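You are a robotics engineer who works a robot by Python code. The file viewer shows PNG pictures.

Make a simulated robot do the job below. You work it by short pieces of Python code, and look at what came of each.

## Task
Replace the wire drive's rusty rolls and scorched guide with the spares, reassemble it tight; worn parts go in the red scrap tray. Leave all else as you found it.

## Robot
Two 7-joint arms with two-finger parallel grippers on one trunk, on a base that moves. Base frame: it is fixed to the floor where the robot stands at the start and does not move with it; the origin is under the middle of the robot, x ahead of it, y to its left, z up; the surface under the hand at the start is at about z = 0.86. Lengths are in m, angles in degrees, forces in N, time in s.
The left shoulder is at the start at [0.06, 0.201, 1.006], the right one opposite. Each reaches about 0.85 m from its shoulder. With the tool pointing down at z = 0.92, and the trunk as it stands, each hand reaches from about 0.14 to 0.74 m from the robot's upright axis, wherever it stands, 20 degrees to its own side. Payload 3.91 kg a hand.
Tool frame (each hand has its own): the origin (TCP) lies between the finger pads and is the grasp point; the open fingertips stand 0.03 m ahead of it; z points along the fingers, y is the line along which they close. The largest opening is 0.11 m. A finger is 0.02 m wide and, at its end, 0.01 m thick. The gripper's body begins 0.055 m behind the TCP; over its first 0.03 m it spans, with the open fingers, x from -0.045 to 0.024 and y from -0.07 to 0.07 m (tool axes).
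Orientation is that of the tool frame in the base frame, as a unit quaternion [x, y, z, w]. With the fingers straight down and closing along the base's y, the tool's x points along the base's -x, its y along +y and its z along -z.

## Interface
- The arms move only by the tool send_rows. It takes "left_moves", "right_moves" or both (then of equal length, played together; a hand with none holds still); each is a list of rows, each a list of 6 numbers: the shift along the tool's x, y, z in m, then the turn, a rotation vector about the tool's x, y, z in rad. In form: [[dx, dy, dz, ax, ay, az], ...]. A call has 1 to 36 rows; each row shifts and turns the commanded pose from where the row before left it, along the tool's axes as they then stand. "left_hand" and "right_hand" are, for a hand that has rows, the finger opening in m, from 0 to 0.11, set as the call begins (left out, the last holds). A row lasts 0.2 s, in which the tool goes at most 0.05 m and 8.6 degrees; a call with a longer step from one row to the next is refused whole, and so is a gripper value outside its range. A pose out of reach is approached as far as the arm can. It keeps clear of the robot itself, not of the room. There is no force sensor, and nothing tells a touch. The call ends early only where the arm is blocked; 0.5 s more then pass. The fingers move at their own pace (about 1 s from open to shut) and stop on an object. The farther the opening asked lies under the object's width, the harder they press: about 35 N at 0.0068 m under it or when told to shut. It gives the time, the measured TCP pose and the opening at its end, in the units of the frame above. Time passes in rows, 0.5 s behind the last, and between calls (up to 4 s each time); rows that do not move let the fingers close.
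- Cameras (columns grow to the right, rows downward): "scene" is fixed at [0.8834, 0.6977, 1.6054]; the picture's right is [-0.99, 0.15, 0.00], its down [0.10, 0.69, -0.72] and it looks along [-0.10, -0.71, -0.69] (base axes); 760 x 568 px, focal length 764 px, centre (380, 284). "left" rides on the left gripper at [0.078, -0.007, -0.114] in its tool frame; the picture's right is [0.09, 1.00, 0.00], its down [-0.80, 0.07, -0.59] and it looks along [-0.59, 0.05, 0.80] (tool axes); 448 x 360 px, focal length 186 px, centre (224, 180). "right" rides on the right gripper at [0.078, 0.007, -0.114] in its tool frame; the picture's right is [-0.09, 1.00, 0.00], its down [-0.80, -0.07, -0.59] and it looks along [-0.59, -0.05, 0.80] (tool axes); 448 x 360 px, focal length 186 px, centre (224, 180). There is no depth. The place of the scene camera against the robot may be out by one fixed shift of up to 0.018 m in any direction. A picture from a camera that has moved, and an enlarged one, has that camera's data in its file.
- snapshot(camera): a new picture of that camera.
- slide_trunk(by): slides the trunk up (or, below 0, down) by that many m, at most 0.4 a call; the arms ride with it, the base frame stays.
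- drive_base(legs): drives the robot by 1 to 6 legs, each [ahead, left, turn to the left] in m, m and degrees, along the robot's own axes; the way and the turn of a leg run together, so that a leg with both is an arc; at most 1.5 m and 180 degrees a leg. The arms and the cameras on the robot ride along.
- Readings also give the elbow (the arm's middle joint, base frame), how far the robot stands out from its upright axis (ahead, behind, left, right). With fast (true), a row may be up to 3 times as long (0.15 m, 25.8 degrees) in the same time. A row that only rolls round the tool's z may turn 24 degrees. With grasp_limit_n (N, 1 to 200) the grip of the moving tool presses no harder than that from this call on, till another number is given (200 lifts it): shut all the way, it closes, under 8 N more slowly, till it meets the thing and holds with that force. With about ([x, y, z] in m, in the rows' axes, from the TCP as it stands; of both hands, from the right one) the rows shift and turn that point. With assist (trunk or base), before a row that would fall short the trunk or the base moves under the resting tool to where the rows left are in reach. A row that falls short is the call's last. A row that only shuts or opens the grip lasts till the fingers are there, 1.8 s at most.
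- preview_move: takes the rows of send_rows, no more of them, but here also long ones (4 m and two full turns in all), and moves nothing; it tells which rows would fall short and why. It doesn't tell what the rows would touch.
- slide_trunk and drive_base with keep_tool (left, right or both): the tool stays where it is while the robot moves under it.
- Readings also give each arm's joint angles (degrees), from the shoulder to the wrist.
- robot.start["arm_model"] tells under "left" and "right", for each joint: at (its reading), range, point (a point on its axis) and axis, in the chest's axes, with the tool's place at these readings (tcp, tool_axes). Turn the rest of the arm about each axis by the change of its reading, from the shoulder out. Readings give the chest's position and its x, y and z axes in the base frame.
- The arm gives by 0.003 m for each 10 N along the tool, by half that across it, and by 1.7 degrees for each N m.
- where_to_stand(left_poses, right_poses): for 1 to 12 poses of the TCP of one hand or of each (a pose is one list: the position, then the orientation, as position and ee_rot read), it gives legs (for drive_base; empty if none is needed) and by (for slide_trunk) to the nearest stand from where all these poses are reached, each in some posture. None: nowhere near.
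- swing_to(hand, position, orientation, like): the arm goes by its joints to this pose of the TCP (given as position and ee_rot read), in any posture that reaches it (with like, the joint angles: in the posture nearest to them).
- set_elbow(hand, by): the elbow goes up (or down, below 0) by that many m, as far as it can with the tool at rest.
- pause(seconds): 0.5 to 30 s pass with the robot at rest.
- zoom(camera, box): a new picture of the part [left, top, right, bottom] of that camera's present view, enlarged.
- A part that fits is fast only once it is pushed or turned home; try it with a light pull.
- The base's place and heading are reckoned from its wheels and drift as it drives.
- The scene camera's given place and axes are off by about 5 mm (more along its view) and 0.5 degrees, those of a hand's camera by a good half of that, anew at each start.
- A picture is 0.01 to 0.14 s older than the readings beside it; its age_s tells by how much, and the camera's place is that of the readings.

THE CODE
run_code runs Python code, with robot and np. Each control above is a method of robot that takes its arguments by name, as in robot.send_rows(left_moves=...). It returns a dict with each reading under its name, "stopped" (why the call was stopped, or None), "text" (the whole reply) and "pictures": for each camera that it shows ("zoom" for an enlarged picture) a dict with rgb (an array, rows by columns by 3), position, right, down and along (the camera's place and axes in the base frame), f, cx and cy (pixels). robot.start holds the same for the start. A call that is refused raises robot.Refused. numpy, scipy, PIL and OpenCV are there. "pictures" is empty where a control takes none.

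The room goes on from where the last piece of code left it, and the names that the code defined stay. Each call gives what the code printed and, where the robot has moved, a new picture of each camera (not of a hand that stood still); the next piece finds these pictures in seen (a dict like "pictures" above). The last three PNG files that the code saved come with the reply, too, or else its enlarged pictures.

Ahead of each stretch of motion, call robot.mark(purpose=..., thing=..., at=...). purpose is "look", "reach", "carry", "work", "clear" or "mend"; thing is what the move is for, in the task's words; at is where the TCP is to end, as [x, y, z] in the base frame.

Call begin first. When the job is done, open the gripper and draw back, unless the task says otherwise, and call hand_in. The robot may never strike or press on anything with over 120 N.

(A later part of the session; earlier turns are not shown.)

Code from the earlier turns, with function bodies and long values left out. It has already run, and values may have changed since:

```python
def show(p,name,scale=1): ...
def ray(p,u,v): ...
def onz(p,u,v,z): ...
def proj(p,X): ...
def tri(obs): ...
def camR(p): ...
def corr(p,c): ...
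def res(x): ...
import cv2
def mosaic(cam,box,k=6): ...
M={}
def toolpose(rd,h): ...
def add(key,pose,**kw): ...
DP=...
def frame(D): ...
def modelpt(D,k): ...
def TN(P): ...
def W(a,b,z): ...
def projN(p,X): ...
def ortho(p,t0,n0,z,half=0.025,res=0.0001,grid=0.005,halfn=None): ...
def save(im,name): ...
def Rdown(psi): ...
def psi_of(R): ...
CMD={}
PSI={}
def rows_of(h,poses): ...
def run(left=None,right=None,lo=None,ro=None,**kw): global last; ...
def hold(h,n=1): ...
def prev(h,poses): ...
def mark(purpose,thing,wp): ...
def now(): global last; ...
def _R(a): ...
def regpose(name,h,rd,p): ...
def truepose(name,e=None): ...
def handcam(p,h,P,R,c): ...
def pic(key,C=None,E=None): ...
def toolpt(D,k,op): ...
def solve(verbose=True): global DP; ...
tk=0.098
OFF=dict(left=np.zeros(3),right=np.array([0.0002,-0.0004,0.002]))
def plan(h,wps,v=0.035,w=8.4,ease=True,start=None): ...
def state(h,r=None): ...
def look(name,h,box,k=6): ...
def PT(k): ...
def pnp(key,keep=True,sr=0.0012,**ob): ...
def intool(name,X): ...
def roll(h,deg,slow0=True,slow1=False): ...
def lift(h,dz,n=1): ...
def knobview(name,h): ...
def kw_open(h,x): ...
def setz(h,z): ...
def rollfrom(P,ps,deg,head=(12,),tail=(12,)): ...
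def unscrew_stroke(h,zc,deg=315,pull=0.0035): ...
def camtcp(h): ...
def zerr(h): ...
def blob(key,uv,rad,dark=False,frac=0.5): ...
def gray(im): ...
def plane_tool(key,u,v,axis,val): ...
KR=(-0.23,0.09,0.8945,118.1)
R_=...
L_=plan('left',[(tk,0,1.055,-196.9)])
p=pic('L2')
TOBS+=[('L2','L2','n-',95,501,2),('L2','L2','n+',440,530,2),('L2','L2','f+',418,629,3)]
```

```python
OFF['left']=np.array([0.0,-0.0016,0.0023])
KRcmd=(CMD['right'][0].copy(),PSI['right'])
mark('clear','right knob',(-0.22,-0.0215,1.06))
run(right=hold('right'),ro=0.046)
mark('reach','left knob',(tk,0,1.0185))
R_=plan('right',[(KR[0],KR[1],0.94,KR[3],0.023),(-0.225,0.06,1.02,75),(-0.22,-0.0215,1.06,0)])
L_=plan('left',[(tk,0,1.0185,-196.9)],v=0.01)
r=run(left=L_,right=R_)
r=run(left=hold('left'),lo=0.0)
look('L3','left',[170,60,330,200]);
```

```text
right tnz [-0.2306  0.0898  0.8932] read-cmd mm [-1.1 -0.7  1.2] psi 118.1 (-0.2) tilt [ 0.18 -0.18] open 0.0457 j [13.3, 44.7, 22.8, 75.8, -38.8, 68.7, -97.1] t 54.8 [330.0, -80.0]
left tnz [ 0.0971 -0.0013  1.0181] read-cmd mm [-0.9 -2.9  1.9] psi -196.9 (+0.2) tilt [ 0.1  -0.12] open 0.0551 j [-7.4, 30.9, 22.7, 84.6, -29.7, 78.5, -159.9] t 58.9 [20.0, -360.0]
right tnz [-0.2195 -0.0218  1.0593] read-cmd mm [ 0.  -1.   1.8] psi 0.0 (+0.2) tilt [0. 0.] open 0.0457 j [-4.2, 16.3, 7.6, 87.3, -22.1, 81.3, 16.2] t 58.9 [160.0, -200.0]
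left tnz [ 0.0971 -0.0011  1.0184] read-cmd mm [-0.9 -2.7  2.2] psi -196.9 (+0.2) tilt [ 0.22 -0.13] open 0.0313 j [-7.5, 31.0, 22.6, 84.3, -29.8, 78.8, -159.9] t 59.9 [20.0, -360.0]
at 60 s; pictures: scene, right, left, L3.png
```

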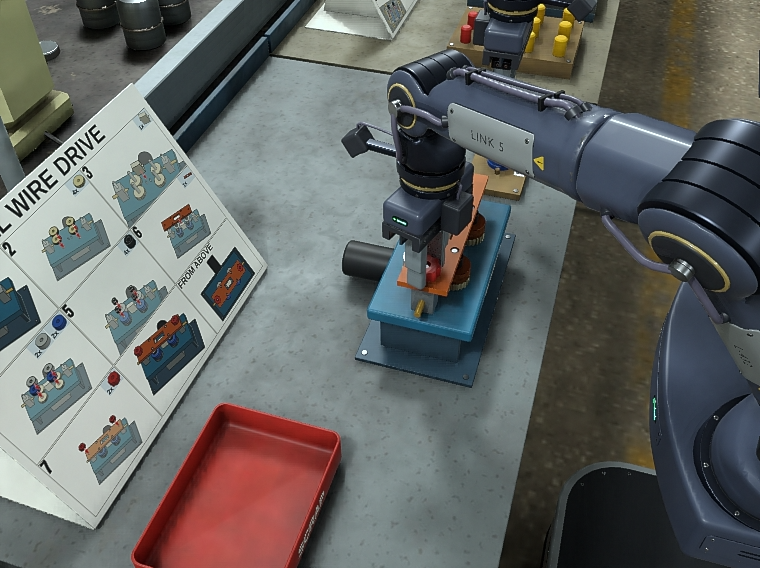

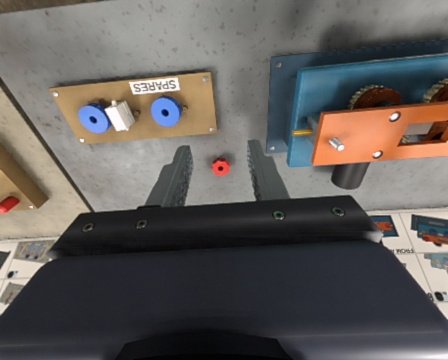

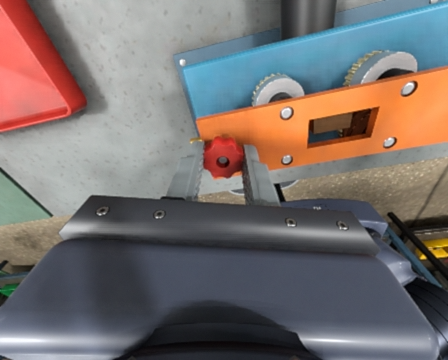

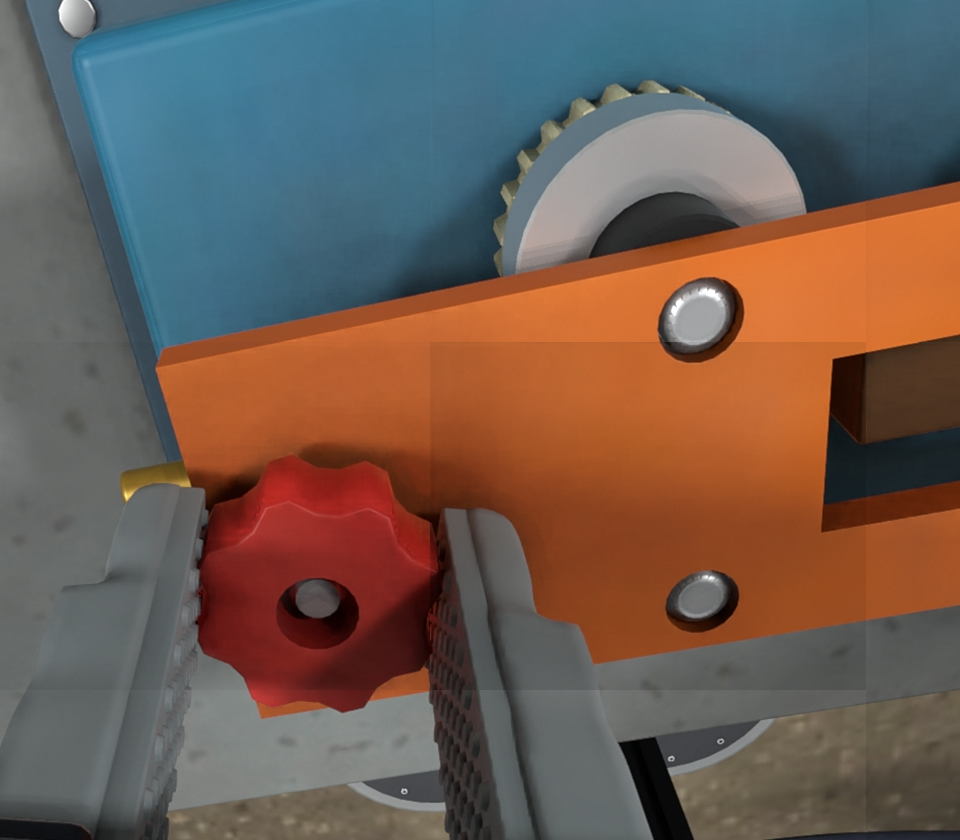

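```python
pnp('L3',shbL=(699.5,318),shfL=(701.5,597),stL=(318,599),knL=(317.5,613),bsbL=(77,16),pcbL=(157,366),pcfL=(261,718),wbL=(833,360),wfL=(822,532))
print(intool('L3',PT('knL')))
mark('work','left knob',(tk,0,1.025))
z0=CMD['left'][0][2]
a=lift('left',0.0006)
run(left=a+rollfrom(a[0][0],PSI['left'],315,head=(6,14)))
for i in range(1,4):
    unscrew_stroke('left',z0+0.0011*i,pull=0.001 if i<3 else 0.004);print(i,zerr('left'))
knobview('L4','left');
```

```text
L3 res [-0.6 -0.4 -0.9  0.5 -0.3 -0.9 -0.1  0.1  0.3 -0.4 -0.   2.1  0.8  0.3
  0.6 -0.8  0.3 -0.3 -0.  -0.2  0.9 -0.2  0.7 -0.3] 
 true [ 0.0981 -0.0002  1.018 ] psi 163.28 tilt [ 0.21 -0.14] true-cmd mm [ 0.08 -1.82  1.84]
[ 0.0003 -0.      0.0143]
left tnz [0.0973 0.0001 1.0177] read-cmd mm [-0.7 -1.5  0.9] psi 118.1 (+0.3) tilt [0.07 0.14] open 0.0312 j [-51.4, 35.4, -43.8, 84.6, 4.1, 72.6, 128.9] t 63.7 [330.0, -80.0]
left tnz [0.0976 0.0003 1.0175] read-cmd mm [-0.4 -1.3  0.2] psi -196.9 (-0.1) tilt [ 0.11 -0.01] open 0.0445 j [-7.7, 30.8, 22.3, 84.4, -29.6, 78.6, -160.4] t 67.9 [20.0, -360.0]
left tnz [0.097  0.0006 1.0176] read-cmd mm [-1.  -1.   0.3] psi -196.9 (+0.0) tilt [ 0.11 -0.12] open 0.0313 j [-7.8, 31.0, 22.2, 84.3, -29.6, 78.7, -160.3] t 68.9 [20.0, -360.0]
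left tnz [ 0.0974 -0.0009  1.0202] read-cmd mm [-0.6 -2.5  1.9] psi 118.1 (-0.1) tilt [0.04 0.25] open 0.0312 j [-51.3, 35.3, -43.6, 84.5, 4.0, 72.7, 128.8] t 72.5 [330.0, -80.0]
1 0.001973568378456303
left tnz [ 0.0972 -0.      1.0194] read-cmd mm [-0.8 -1.6  1. ] psi -196.9 (-0.2) tilt [ 0.23 -0.02] open 0.0443 j [-8.1, 30.8, 21.8, 84.3, -29.4, 78.8, -160.5] t 76.7 [20.0, -360.0]
left tnz [0.0968 0.0004 1.0192] read-cmd mm [-1.2 -1.2  0.8] psi -196.9 (+0.1) tilt [ 0.11 -0.12] open 0.0311 j [-8.0, 30.7, 21.8, 84.3, -29.3, 78.6, -160.4] t 78.0 [20.0, -360.0]
left tnz [ 0.0977 -0.0005  1.0196] read-cmd mm [-0.3 -2.1  0.2] psi 118.1 (+0.1) tilt [0.04 0.25] open 0.0308 j [-50.7, 34.9, -42.5, 84.6, 3.3, 72.6, 129.5] t 81.8 [330.0, -80.0]
2 0.0006572758963370173
left tnz [ 0.0974 -0.0009  1.0223] read-cmd mm [-0.6 -2.5  2.8] psi -196.9 (-0.1) tilt [0.24 0.1 ] open 0.0438 j [-7.4, 30.8, 22.9, 84.3, -30.0, 78.9, -160.1] t 86.0 [20.0, -360.0]
left tnz [ 0.0974 -0.0011  1.0225] read-cmd mm [-0.6 -2.7  3. ] psi -196.9 (-0.1) tilt [ 0.23 -0.02] open 0.0308 j [-7.5, 30.8, 22.9, 84.2, -29.9, 79.1, -160.1] t 87.0 [20.0, -360.0]
left tnz [ 0.0983 -0.0012  1.0235] read-cmd mm [ 0.3 -2.8  0. ] psi 118.1 (+0.4) tilt [ 0.18 -0.18] open 0.0308 j [-50.0, 34.6, -41.3, 83.9, 2.4, 73.5, 130.5] t 90.6 [330.0, -80.0]
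3 -0.0005515440470595934
at 91 s; pictures: scene, left, L4.png
```

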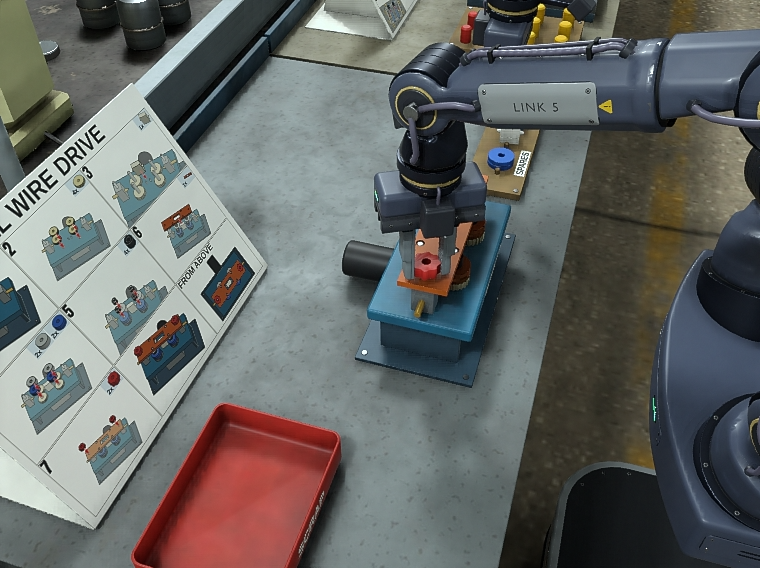

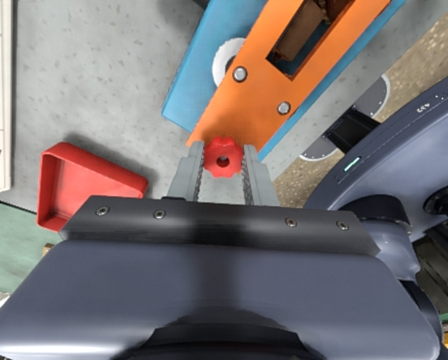

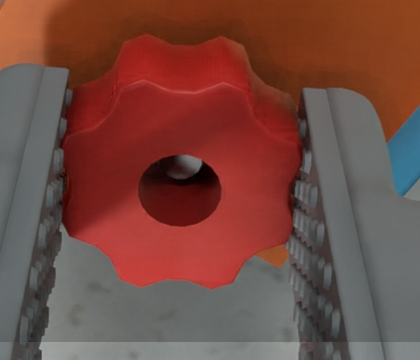

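```python
h='left';a=setz(h,z0+0.0044)
run(left=hold(h)+a+rollfrom(a[0][0],PSI[h],-315),lo=0.044)
run(left=hold(h),lo=0.0)
a=lift(h,0.004)
run(left=a+rollfrom(a[0][0],PSI[h],225));print(zerr('left'))
knobview('L5','left');look('S11','scene',[385,220,465,300]);
```

```text
left tnz [0.0981 0.0004 1.0223] read-cmd mm [ 0.1 -1.2  1.7] psi -196.9 (-0.1) tilt [ 0.11 -0.01] open 0.0441 j [-6.6, 31.0, 24.2, 83.9, -30.4, 79.4, -159.8] t 94.9 [20.0, -360.0]
left tnz [0.0968 0.0004 1.0225] read-cmd mm [-1.2 -1.2  1.9] psi -196.9 (+0.1) tilt [ 0.1  -0.24] open 0.0306 j [-6.6, 31.1, 24.2, 83.8, -30.3, 79.7, -159.8] t 96.1 [20.0, -360.0]
left tnz [0.0967 0.0003 1.0262] read-cmd mm [-1.3 -1.3  1.6] psi 28.1 (-0.0) tilt [-0.05  0.15] open 0.0306 j [-36.7, 30.1, -19.9, 83.5, -9.5, 74.5, 49.4] t 99.0 [240.0, -170.0]
0.0021952262245747978
at 99 s; pictures: scene, left, L5.png, S11.png
```

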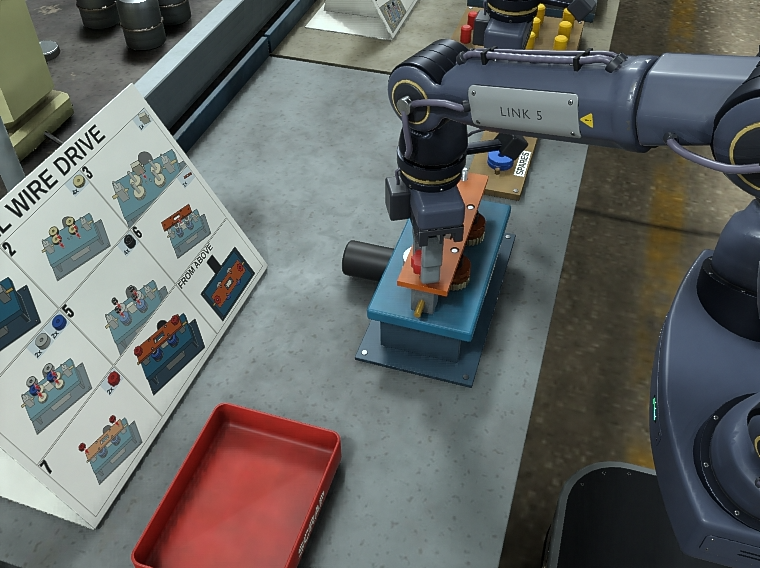

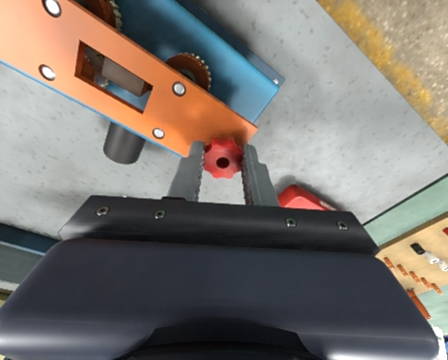

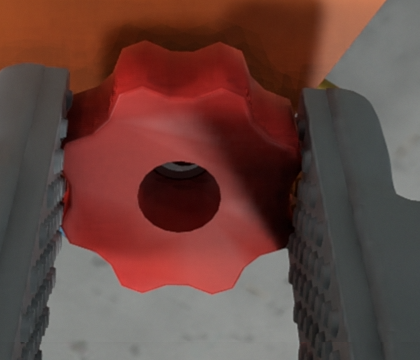

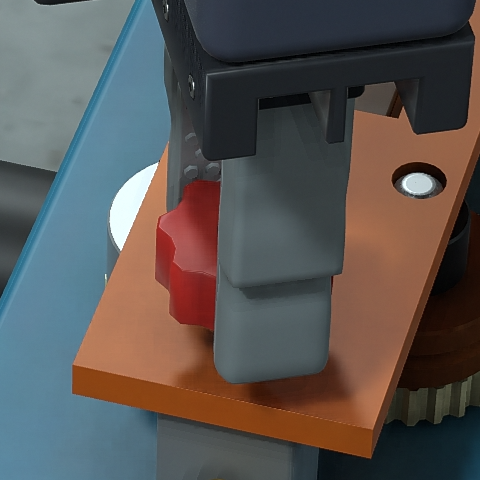

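```python
OFF['left']=np.array([-0.0004,-0.0016,0.002])
KL=(0.215,0.065,0.8942,73.1)
mark('carry','left knob',KL)
L_=plan('left',[(tk-0.0004,0,1.052,28.1,0.009),(0.165,0.035,1.052,45),(0.208,0.06,0.99,61),(KL[0],KL[1],0.915,KL[3]),KL+(0.007,)],ease=False)
run(left=L_)
KLcmd=(CMD['left'][0].copy(),PSI['left'])
mark('clear','left knob',(KL[0],KL[1],0.95))
run(left=hold('left'),lo=0.046)
mark('reach','plate',(0,0,1.007))
L_=plan('left',[(KL[0],KL[1],0.94,KL[3],0.023)],ease=False)
L_+=plan('left',[(0.195,0.055,1.03,78),(0.14,0.03,1.07,82),(0.03,0.005,1.065,89),(0,0,1.045,90)],start=L_[-1])
run(left=L_[:2]);run(left=L_[2:],lo=0.076)
```

```text
left tnz [0.2167 0.0654 0.8938] read-cmd mm [ 1.3 -1.2  1.6] psi 73.1 (-0.1) tilt [ 0.24 -0.1 ] open 0.0306 j [-22.0, 43.7, -31.0, 81.9, 0.7, 58.1, 70.8] t 102.3 [270.0, -140.0]
left tnz [0.2145 0.0654 0.8949] read-cmd mm [-0.9 -1.2  2.7] psi 73.1 (-0.1) tilt [ 0.24 -0.1 ] open 0.046 j [-21.9, 43.7, -31.0, 82.1, 0.7, 58.0, 70.8] t 103.3 [270.0, -140.0]
left tnz [0.2154 0.0648 0.9401] read-cmd mm [ 0.  -1.8  2.1] psi 73.1 (-0.1) tilt [0.25 0.06] open 0.046 j [-24.2, 40.0, -31.9, 79.2, -0.5, 64.6, 71.5] t 104.2 [270.0, -140.0]
left tnz [-0.0012  0.0004  1.0441] read-cmd mm [-1.6 -1.2  1.1] psi 90.0 (+0.2) tilt [-0.04 -0.16] open 0.0758 j [-52.0, 40.9, -31.9, 72.6, 2.3, 80.0, 114.3] t 107.0 [320.0, -90.0]
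at 107 s; pictures: scene, left
```

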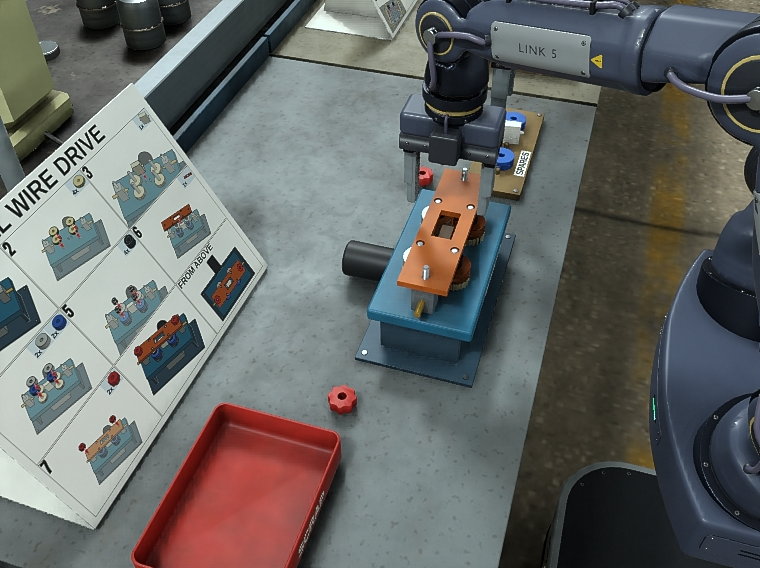

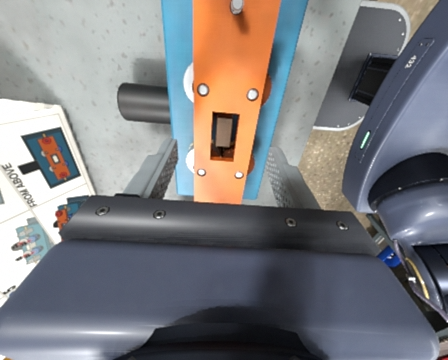

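```python
look('L6','left',[165,0,300,200],k=5);look('S12','scene',[390,150,500,310],k=6);look('R11','right',[260,50,448,195],k=6)
p=pic('L6')
for k in ['shfR','shbR','shfL','shbL','stR','wfR','wbR','wfL','wbL']:print(k,proj(p,PT(k)))
p=pic('R11')
for k in ['shfR','shbR','stR','bsfR','bsbR','pcfR','pcbR']:print(k,proj(p,PT(k)))
```

```text
shfR [434.1607 472.1407]
shbR [188.1921 448.1599]
shfL [367.6199 873.0055]
shbL [180.2192 859.0635]
stR [358.4182  10.2752]
wfR [372.8954 567.2603]
wbR [233.0091 554.5391]
wfL [339.9479 808.5797]
wbL [221.2686 799.4136]
shfR [806.6149 406.5305]
shbR [704.3892 631.2052]
stR [487.3676 593.9195]
bsfR [112.4039  93.4849]
bsbR [ 74.2306 596.9033]
pcfR [389.7357 396.5009]
pcbR [319.4594 698.3738]
at 107 s; pictures: L6.png, S12.png, R11.png
```

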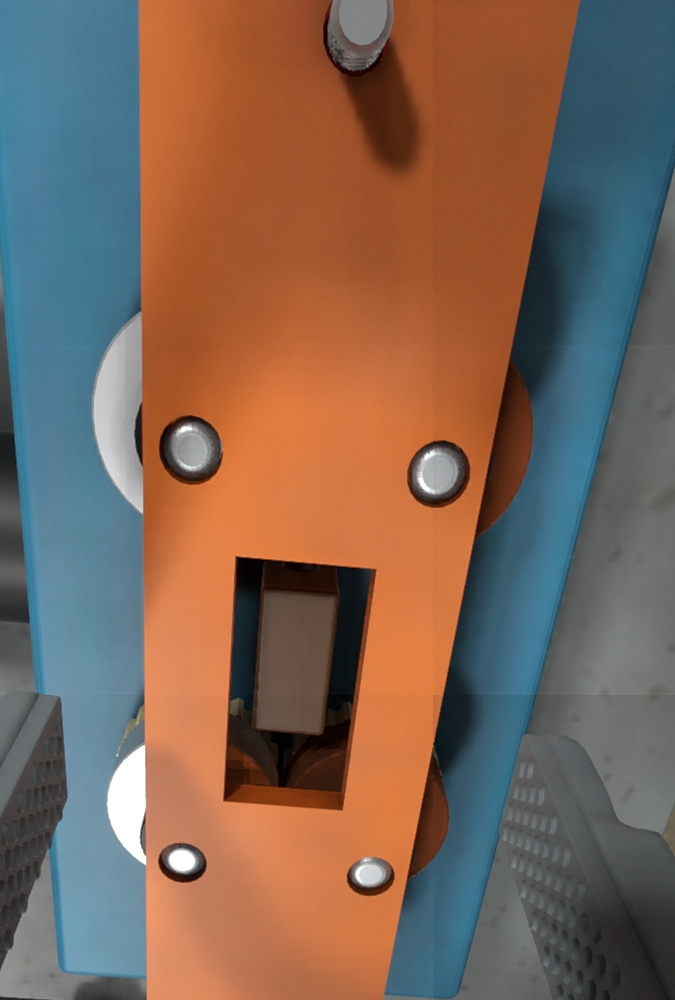

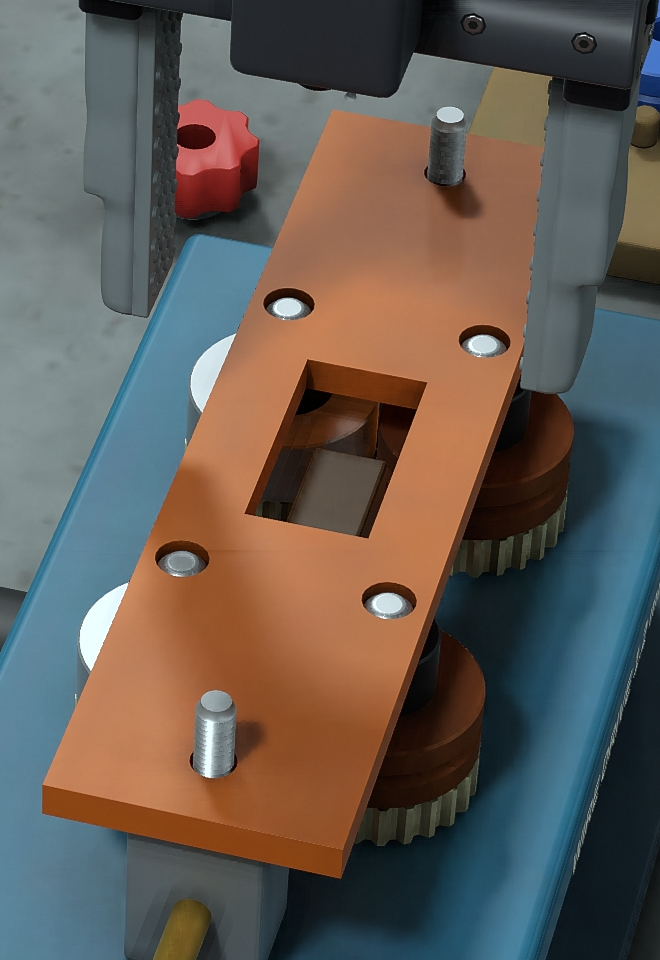

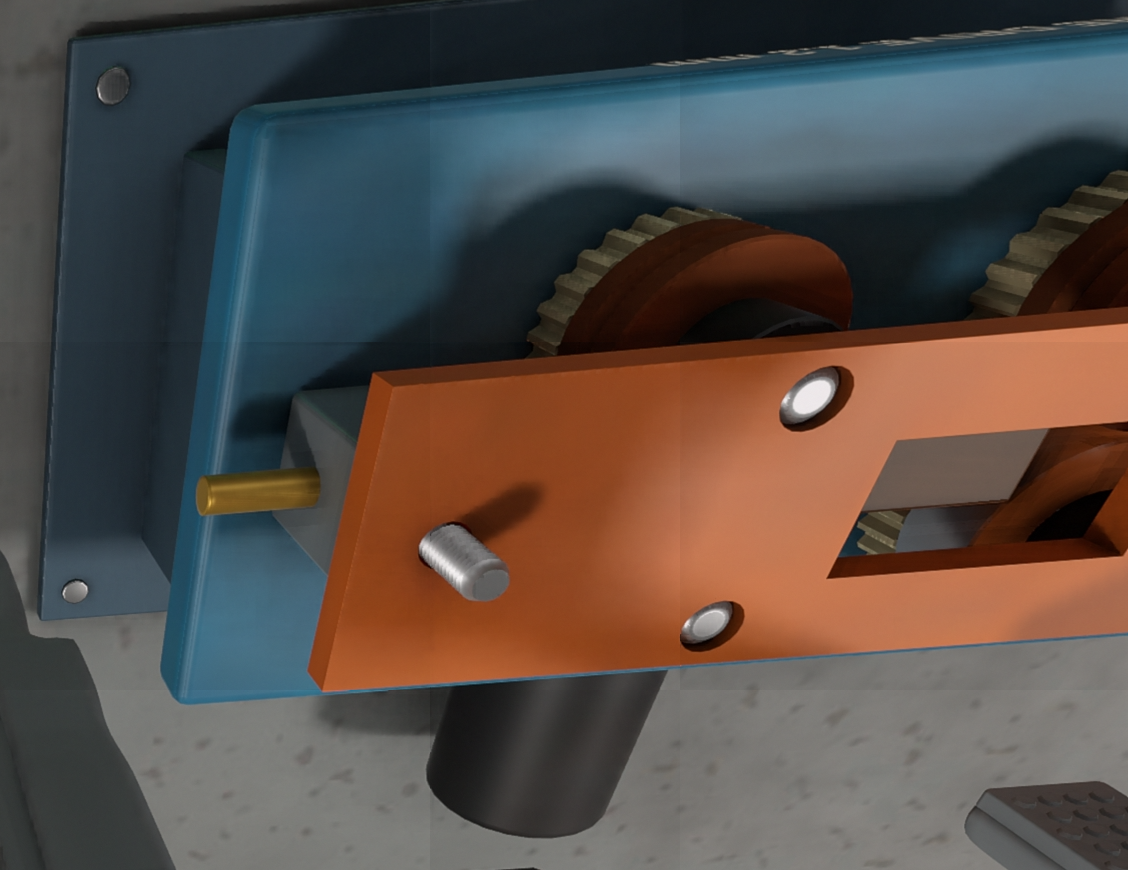

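```python
pnp('L6',shfR=(438,473),shbR=(191,449.5),shfL=(371,875),shbL=(182,860),stR=(362,19,2),wfR=(376,569),wbR=(235.5,557),wfL=(343,810),wbL=(224,801))
pnp('R11',shfR=(811,397),shbR=(709,623),stR=(491.5,584),bsfR=(113,85.5),bsbR=(75,591.5),pcfR=(392,387),pcbR=(323,691),wfR=(896,440),wbR=(828,578))
add('S12','S',stR=(449.5,115),stL=(216,701),shfR=(484,343),shbR=(288,306),shfL=(389,603),shbL=(182,561))
def zalong(key,u,v,P):
    "height at which the pixel's ray passes the vertical through P"
    o,d=ray(pic(key),u,v);s=((P-o)[:2]@d[:2])/(d[:2]@d[:2]);return (o+s*d)[2]
for a,b,k in(((342,849),(342,877),'pcfL'),((43,785),(43,813),'pcbL')):print(zalong('S12',*a,PT(k)),zalong('S12',*b,PT(k)))
zp=DP['pz']
ims=[ortho(pic('L6'),-0.043,-0.0215,zp,0.01,0.00005),ortho(pic('S12'),0.098,0,zp,0.01,0.00005),ortho(pic('S12'),0.098,0,DP['zst']-0.002,0.01,0.00005)]
save(np.hstack(ims),'o.png')
```

```text
L6 res [-0.9  1.3  0.5  1.  -0.9 -0.7  0.8  0.2  0.3 -1.9 -0.2  0.3  0.6 -0.3
 -0.5 -0.1  0.  -0.2 -0.2 -0.  -0.2  0.5 -0.7  0.2] 
 true [-0.0011  0.0006  1.0452] psi 90.07 tilt [-0.06 -0.1 ] true-cmd mm [-1.45 -0.97  2.24]
R11 res [ 0.6 -0.4 -0.2  0.2 -0.3  0.9  0.5  0.1  0.4  0.4  0.8 -0.2 -0.7  0.2
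  0.4 -0.1 -1.4 -0.5  0.  -0.1 -0.7  1.5 -1.1  0.1] 
 true [-0.2204 -0.0206  1.0598] psi 0.14 tilt [ 0.04 -0.03] true-cmd mm [-0.89  0.2   2.27]
0.9836282388381411 0.9760632550389559
0.9834758286740966 0.9758584406775648
at 107 s; pictures: o.png
```

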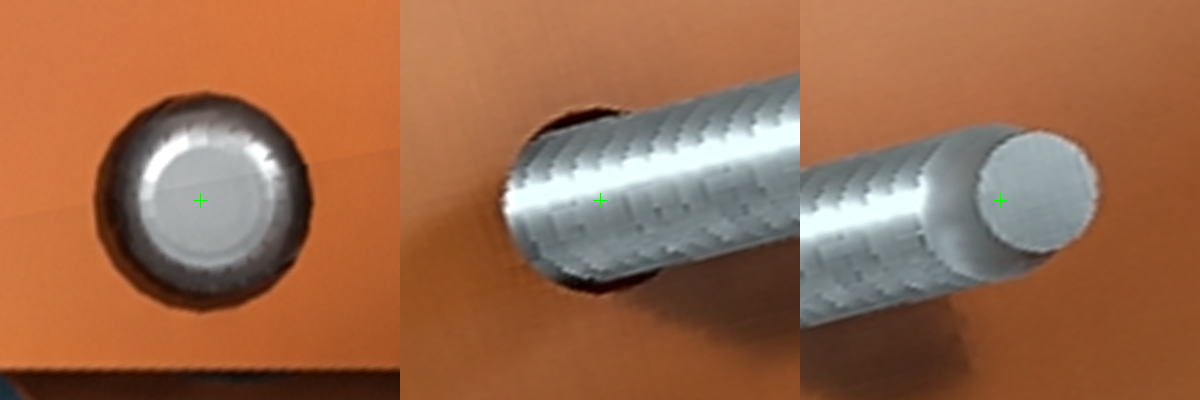

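```python
OFF['left']=np.array([-0.0012,-0.001,0.0022])
mark('reach','plate',(0,0,1.007))
run(left=plan('left',[(0,0,1.007,90)],v=0.013))
run(left=hold('left'),lo=0.0)
PLcmd=(CMD['left'][0].copy(),PSI['left'])
look('L7','left',[150,0,310,200],k=5);look('S13','scene',[390,150,500,310],k=6);
p=pic('L7')
for k in ['shfR','shbR','shfL','shbL','stR','wfR','wbR','wfL','wbL']:print(k,proj(p,PT(k)))
```

```text
left tnz [-0.0004 -0.0011  1.0065] read-cmd mm [-1.6 -2.1  1.7] psi 90.0 (+0.0) tilt [-0.19 -0.12] open 0.0758 j [-51.3, 42.1, -31.5, 78.0, 2.7, 73.2, 113.8] t 108.0 [320.0, -90.0]
left tnz [-0.0004 -0.0007  1.007 ] read-cmd mm [-1.6 -1.7  2.2] psi 90.0 (+0.0) tilt [-0.13 -0.22] open 0.059 j [-51.2, 42.2, -31.5, 77.8, 2.7, 73.4, 113.8] t 109.4 [320.0, -90.0]
shfR [537.3565 526.735 ]
shbR [232.0935 498.5587]
shfL [452.338  981.5179]
shbL [232.3622 966.9195]
stR [448.1637 -76.6144]
wfR [460.8267 639.911 ]
wbR [289.4177 625.3803]
wfL [420.0469 912.5778]
wbL [279.4172 902.8095]
at 109 s; pictures: scene, left, L7.png, S13.png
```

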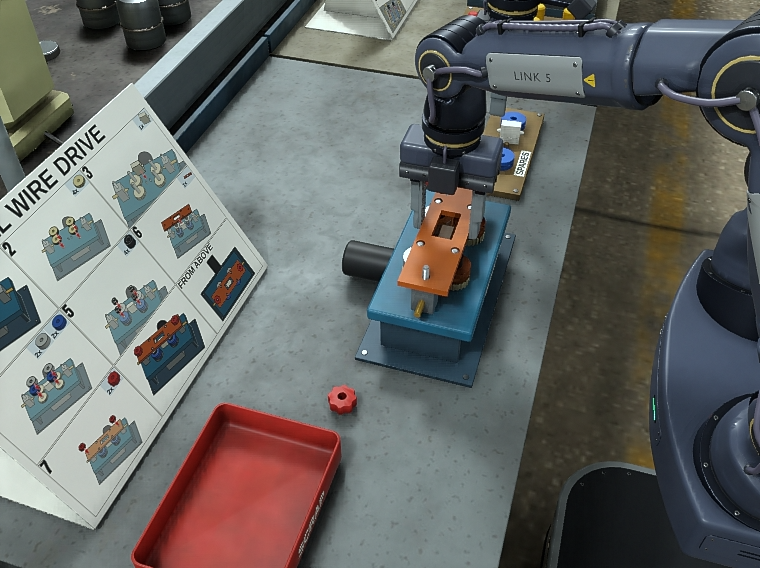

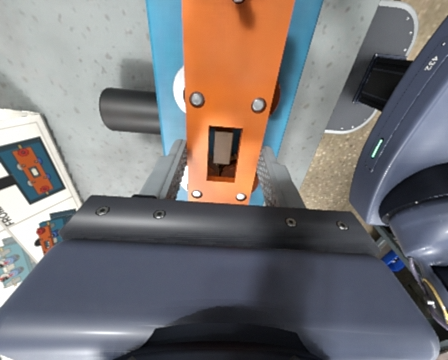

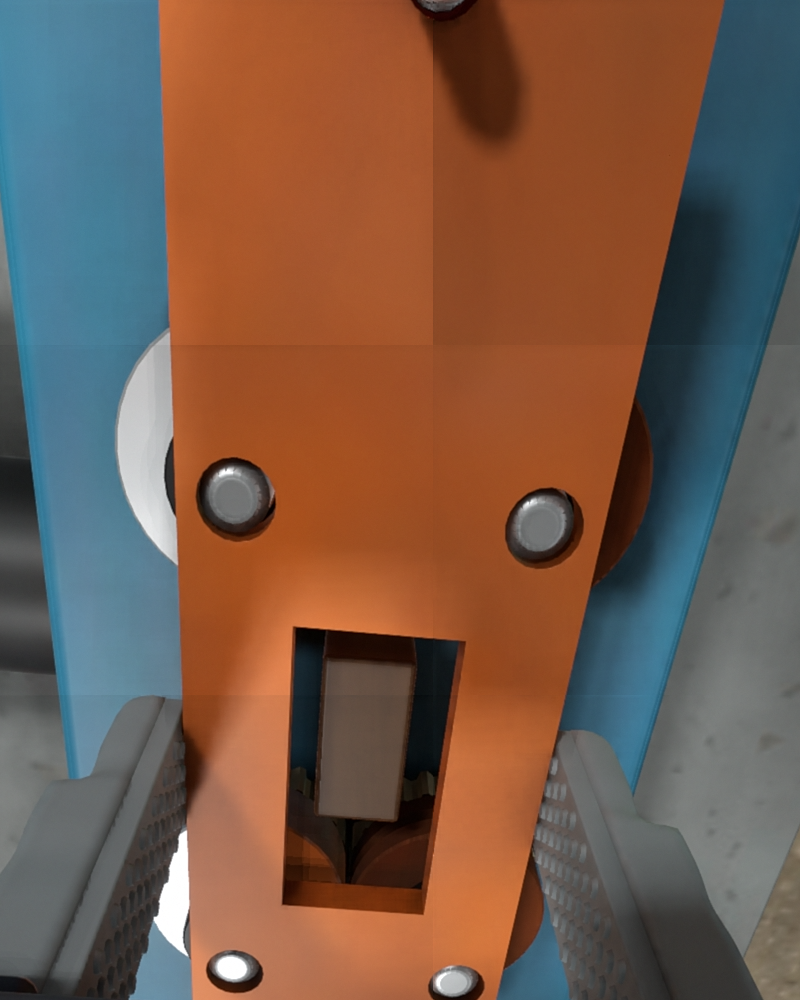

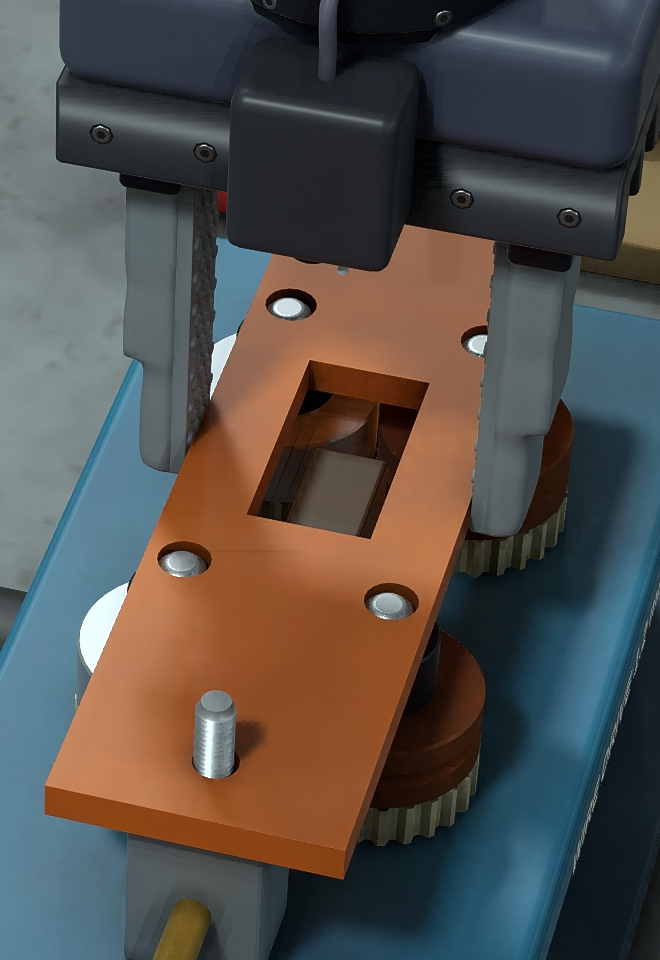

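```python
pnp('L7',keep=False,shfR=(540,525),shbR=(233,496),shfL=(455,981),shbL=(233,966.5))
PLtool={k:plane_tool('L7',*uv,2,intool('L7',W(0,0,DP['pz']))[2]) for k,uv in dict(wfR=(466,642),wbR=(293.5,627),wfL=(424,914),wbL=(282,904)).items()};print(PLtool)
mark('carry','plate',(0.33,-0.07,0.891))
run(left=plan('left',[(0,0.0003,1.012,90,0.0025),(0,0.0003,1.045,90,0.007)],ease=False))
look('L8','left',[150,0,310,200],k=5);look('S14','scene',[390,130,500,310],k=6);
```

```text
L7 res [-0.1 -0.4  0.4  0.2 -0.9  0.1  0.4  0.   0.  -0.  -0.1  0.5  0.3 -0.4] 
 true [ 0.0006 -0.0004  1.0062] psi 89.96 tilt [-0.08 -0.14] true-cmd mm [-0.63 -1.38  1.45]
{'wfR': array([0.0261, 0.0131, 0.0226]), 'wbR': array([ 0.0261, -0.0129,  0.0226]), 'wfL': array([-0.0257,  0.0131,  0.0226]), 'wbL': array([-0.0258, -0.013 ,  0.0226])}
left tnz [ 0.    -0.     1.046] read-cmd mm [-1.2 -1.3  3.2] psi 90.0 (-0.1) tilt [-0.1  -0.06] open 0.059 j [-52.0, 40.5, -31.9, 73.0, 2.1, 79.9, 114.3] t 111.4 [320.0, -90.0]
at 111 s; pictures: scene, left, L8.png, S14.png
```

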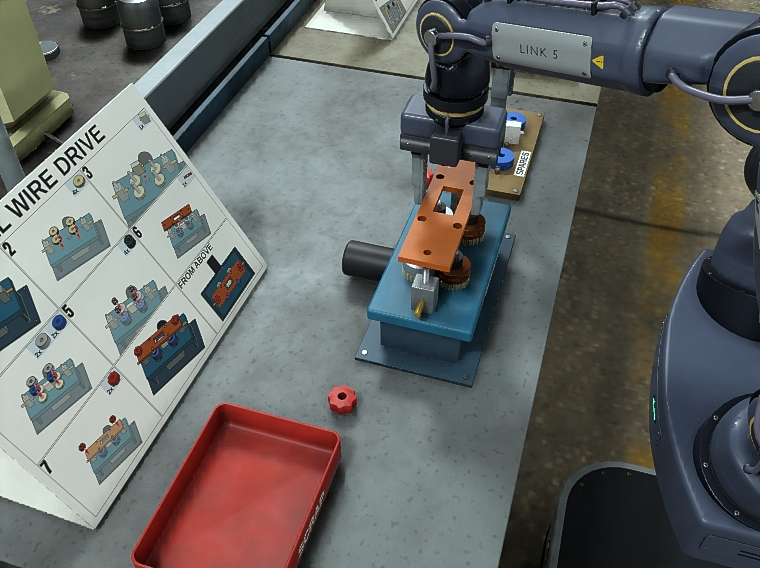

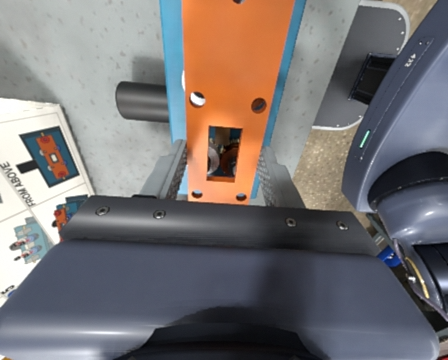

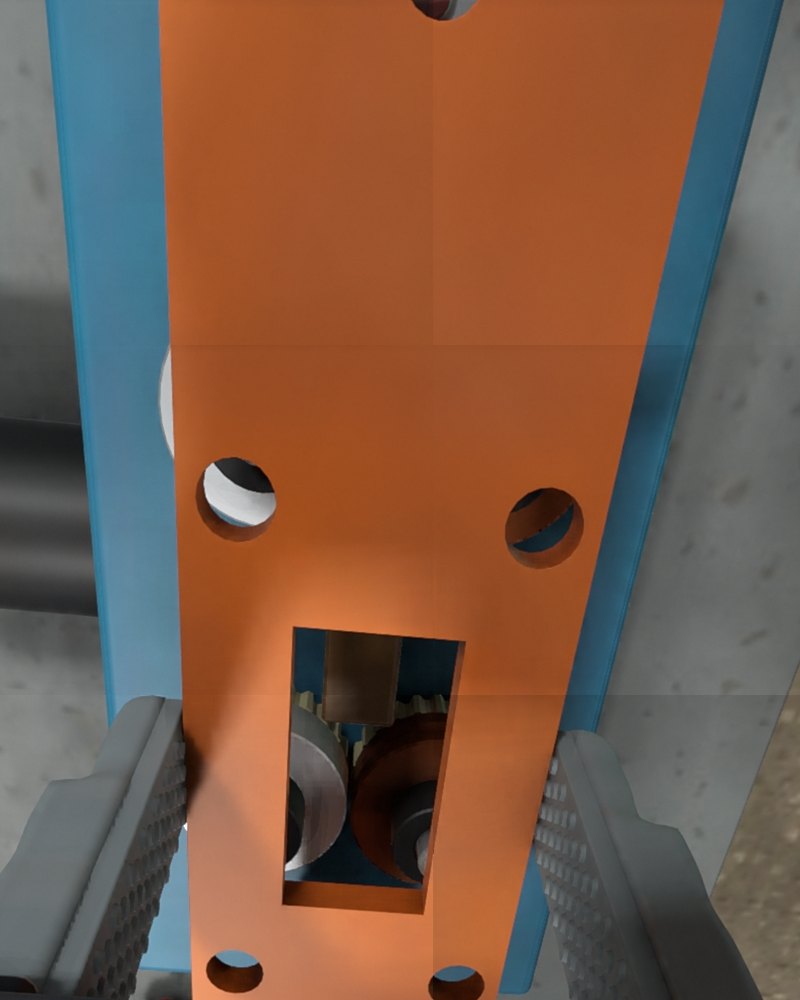

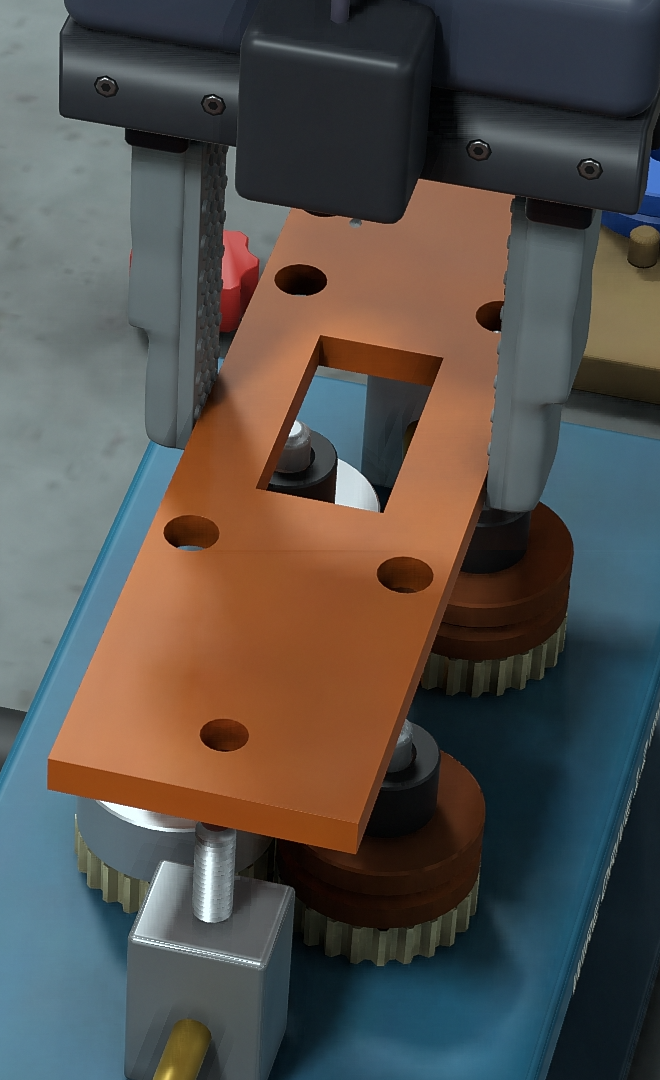

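```python
PL=(0.335,-0.065,0.8908,90)
OFF['left']=np.array([-0.0003,-0.0012,0.002]);OFF['right']=np.array([-0.0007,0,0.0023])
L_=plan('left',[(0.26,-0.05,1.052,90),(0.315,-0.061,1.01,90),(PL[0],PL[1],0.95,90),(PL[0],PL[1],0.908,90,0.022),PL+(0.006,)],ease=False)
R_=hold('right',3)+plan('right',[(-0.10,-0.0215,1.06,0),(-0.043,-0.0215,1.04,0)],v=0.025)
prev('left',L_)
mark('carry','plate',PL)
run(left=L_,right=R_,ro=0.036)
look('R12','right',[140,40,400,200],k=5);look('S15','scene',[395,160,500,320],k=6);look('S16','scene',[340,380,500,568],k=4);
p=pic('R12')
for k in ['shfR','shbR','shfL','shbL','stR','stL']:print(k,proj(p,PT(k)))
```

```text
every row is in reach
left tnz [ 0.3366 -0.0659  0.8912] read-cmd mm [ 1.3 -2.1  2.4] psi 90.0 (-0.1) tilt [-0.13 -0.22] open 0.059 j [-19.6, 25.2, -43.7, 107.1, -2.1, 47.1, 70.9] t 115.5 [270.0, -150.0]
right tnz [-0.0438 -0.0249  1.0404] read-cmd mm [-1.5 -3.4  2.7] psi 0.0 (+0.2) tilt [-0.03 -0.11] open 0.0358 j [-20.7, 29.9, 14.1, 83.8, -24.0, 79.8, 41.0] t 115.5 [200.0, -230.0]
shfR [402.577  513.1451]
shbR [421.2037 690.6655]
shfL [849.2074 476.8563]
shbL [812.6505 662.4572]
stR [134.4455 673.3982]
stL [1161.565   597.3529]
at 115 s; pictures: scene, right, left, R12.png, S15.png, S16.png
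```

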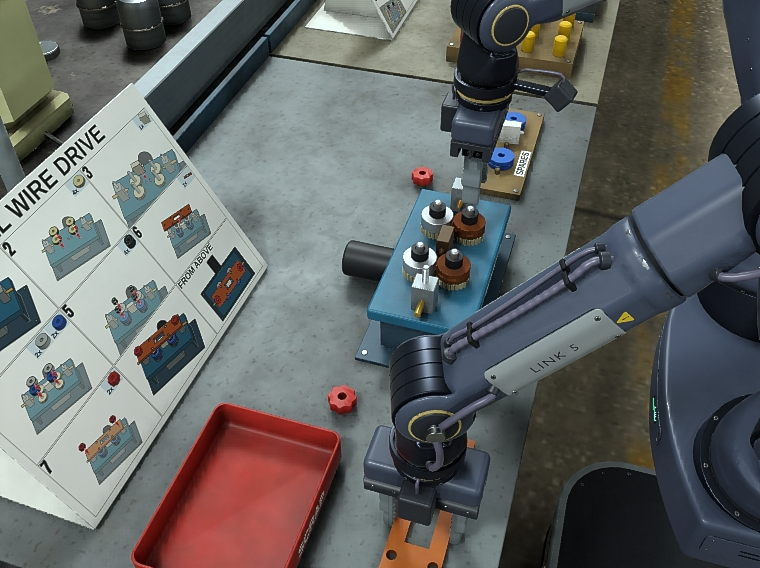

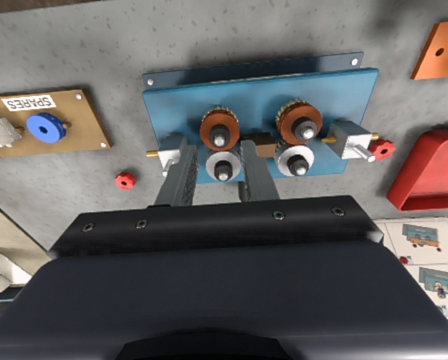

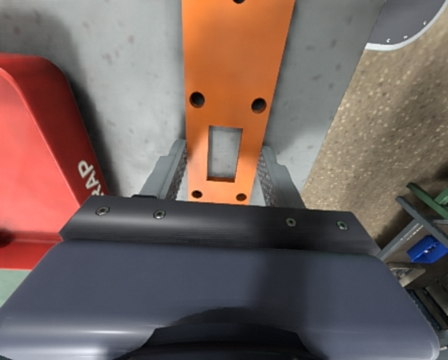

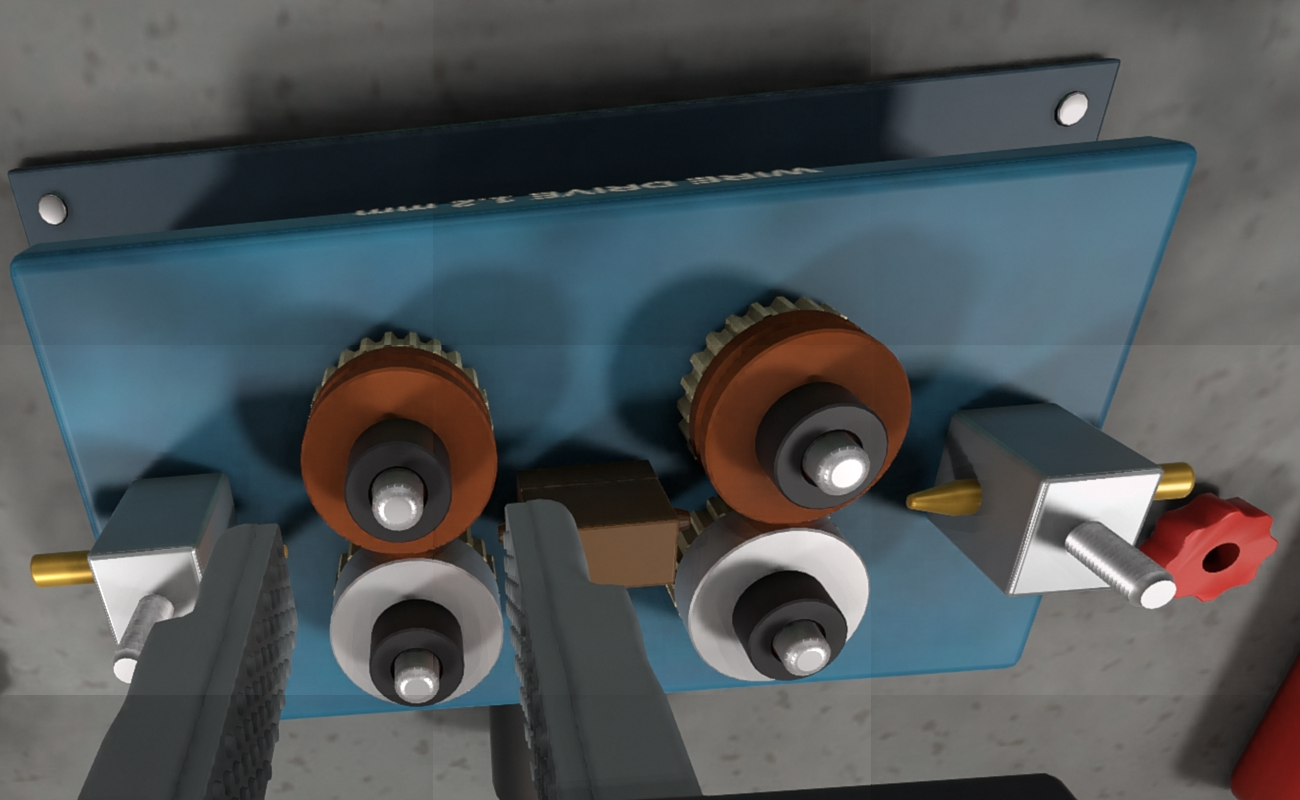

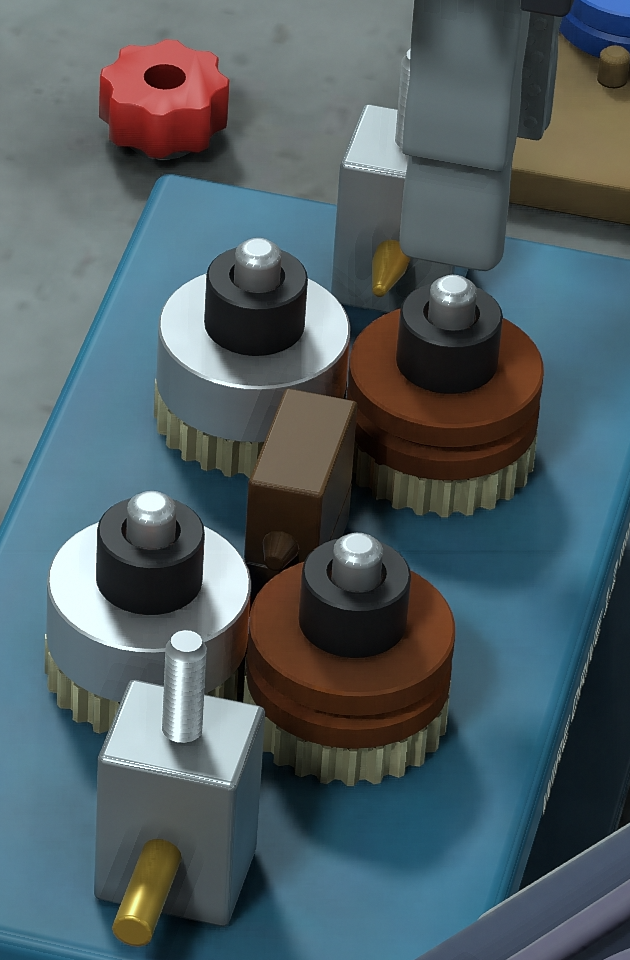

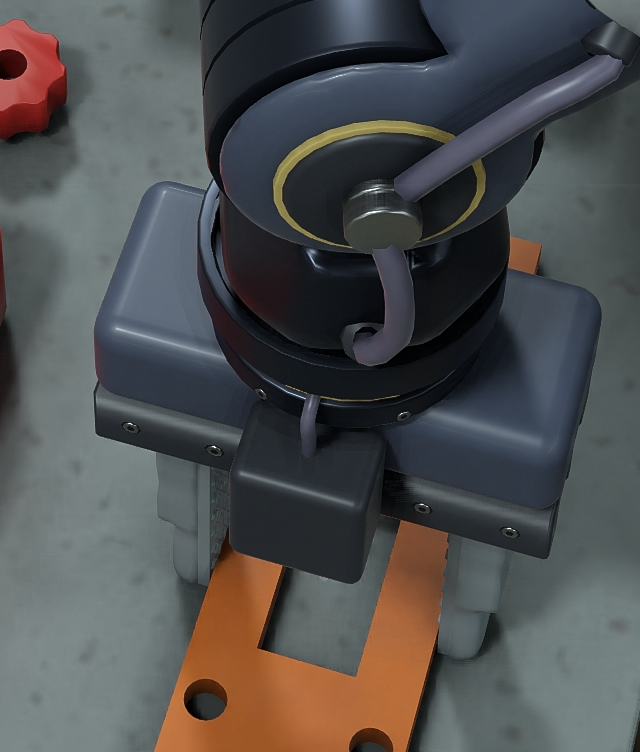

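```python
pnp('R12',shfR=(397.5,511),shbR=(416.5,686),shfL=(847,471),shbL=(810,658),stR=(127,670),stL=(1159,594),bsfR=(52,209),bsfL=(1071.5,107.5))
add('S15','S',shfR=(454,285),shbR=(259,247.5),shfL=(358.5,544),shbL=(151.5,502),stL=(186.5,641))
def circ(key,im,c,r,z,col=(0,255,0)):
    a=np.linspace(0,2*np.pi,48,endpoint=False);o,t,n=frame(DP)
    X=o+(c[0]+r*np.cos(a))[:,None]*t+(c[1]+r*np.sin(a))[:,None]*n+[0,0,z]
    for u,v in projN(pic(key),X):cv2.circle(im,(int(u*16-8),int(v*16-8)),12,col,-1,cv2.LINE_AA,4)
def poly(key,im,pts,col=(255,255,0)):
    uv=projN(pic(key),np.array([W(*p) for p in pts]));cv2.polylines(im,[(uv*16-8).astype(np.int32)],True,col,1,cv2.LINE_AA,4)
c=W(0.043,-0.0215,0)
print('spacer top',zalong('S15',356,575,c),'roll top',zalong('S15',352,627,c))
print(tri([(pic('S15'),319,494),(pic('R12'),678,519)]),TN(tri([(pic('S15'),319,494),(pic('R12'),678,519)])[0]),TN(tri([(pic('S15'),252,483),(pic('R12'),674,584)])[0]))
for key in('S15','R12'):
    im=M[key]['rgb'].copy()
    for s in(1,-1):
        c=(s*0.043,-0.0215)
        circ(key,im,c,0.011,0.975);circ(key,im,c,0.021,0.9595);circ(key,im,c,0.021,0.9435,(0,255,255));circ(key,im,c,0.0225,0.9325,(255,0,255))
    poly(key,im,[(0.016,0.008,0.966),(0.016,-0.008,0.966),(-0.016,-0.008,0.966),(-0.016,0.008,0.966)])
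    save(im,key+'o.png')
```

```text
R12 res [ 0.1 -1.6  0.3  1.4 -1.2  1.2 -0.5  1.   1.3  0.   0.  -0.8 -0.3 -0.6
  0.7 -0.3  0.5  0.1 -0.2  1.6  0.4 -0.1] 
 true [-0.0424 -0.0237  1.04  ] psi 0.14 tilt [-0.   -0.11] true-cmd mm [-0.06 -2.18  2.3 ]
spacer top 0.9741929997229708 roll top 0.9597544049721407
(array([0.7027, 0.018 , 0.9688]), [0.0002, 0.0002]) [ 0.0154 -0.0075  0.9688] [0.0158 0.0074 0.9689]
at 115 s; pictures: S15o.png, R12o.png
```

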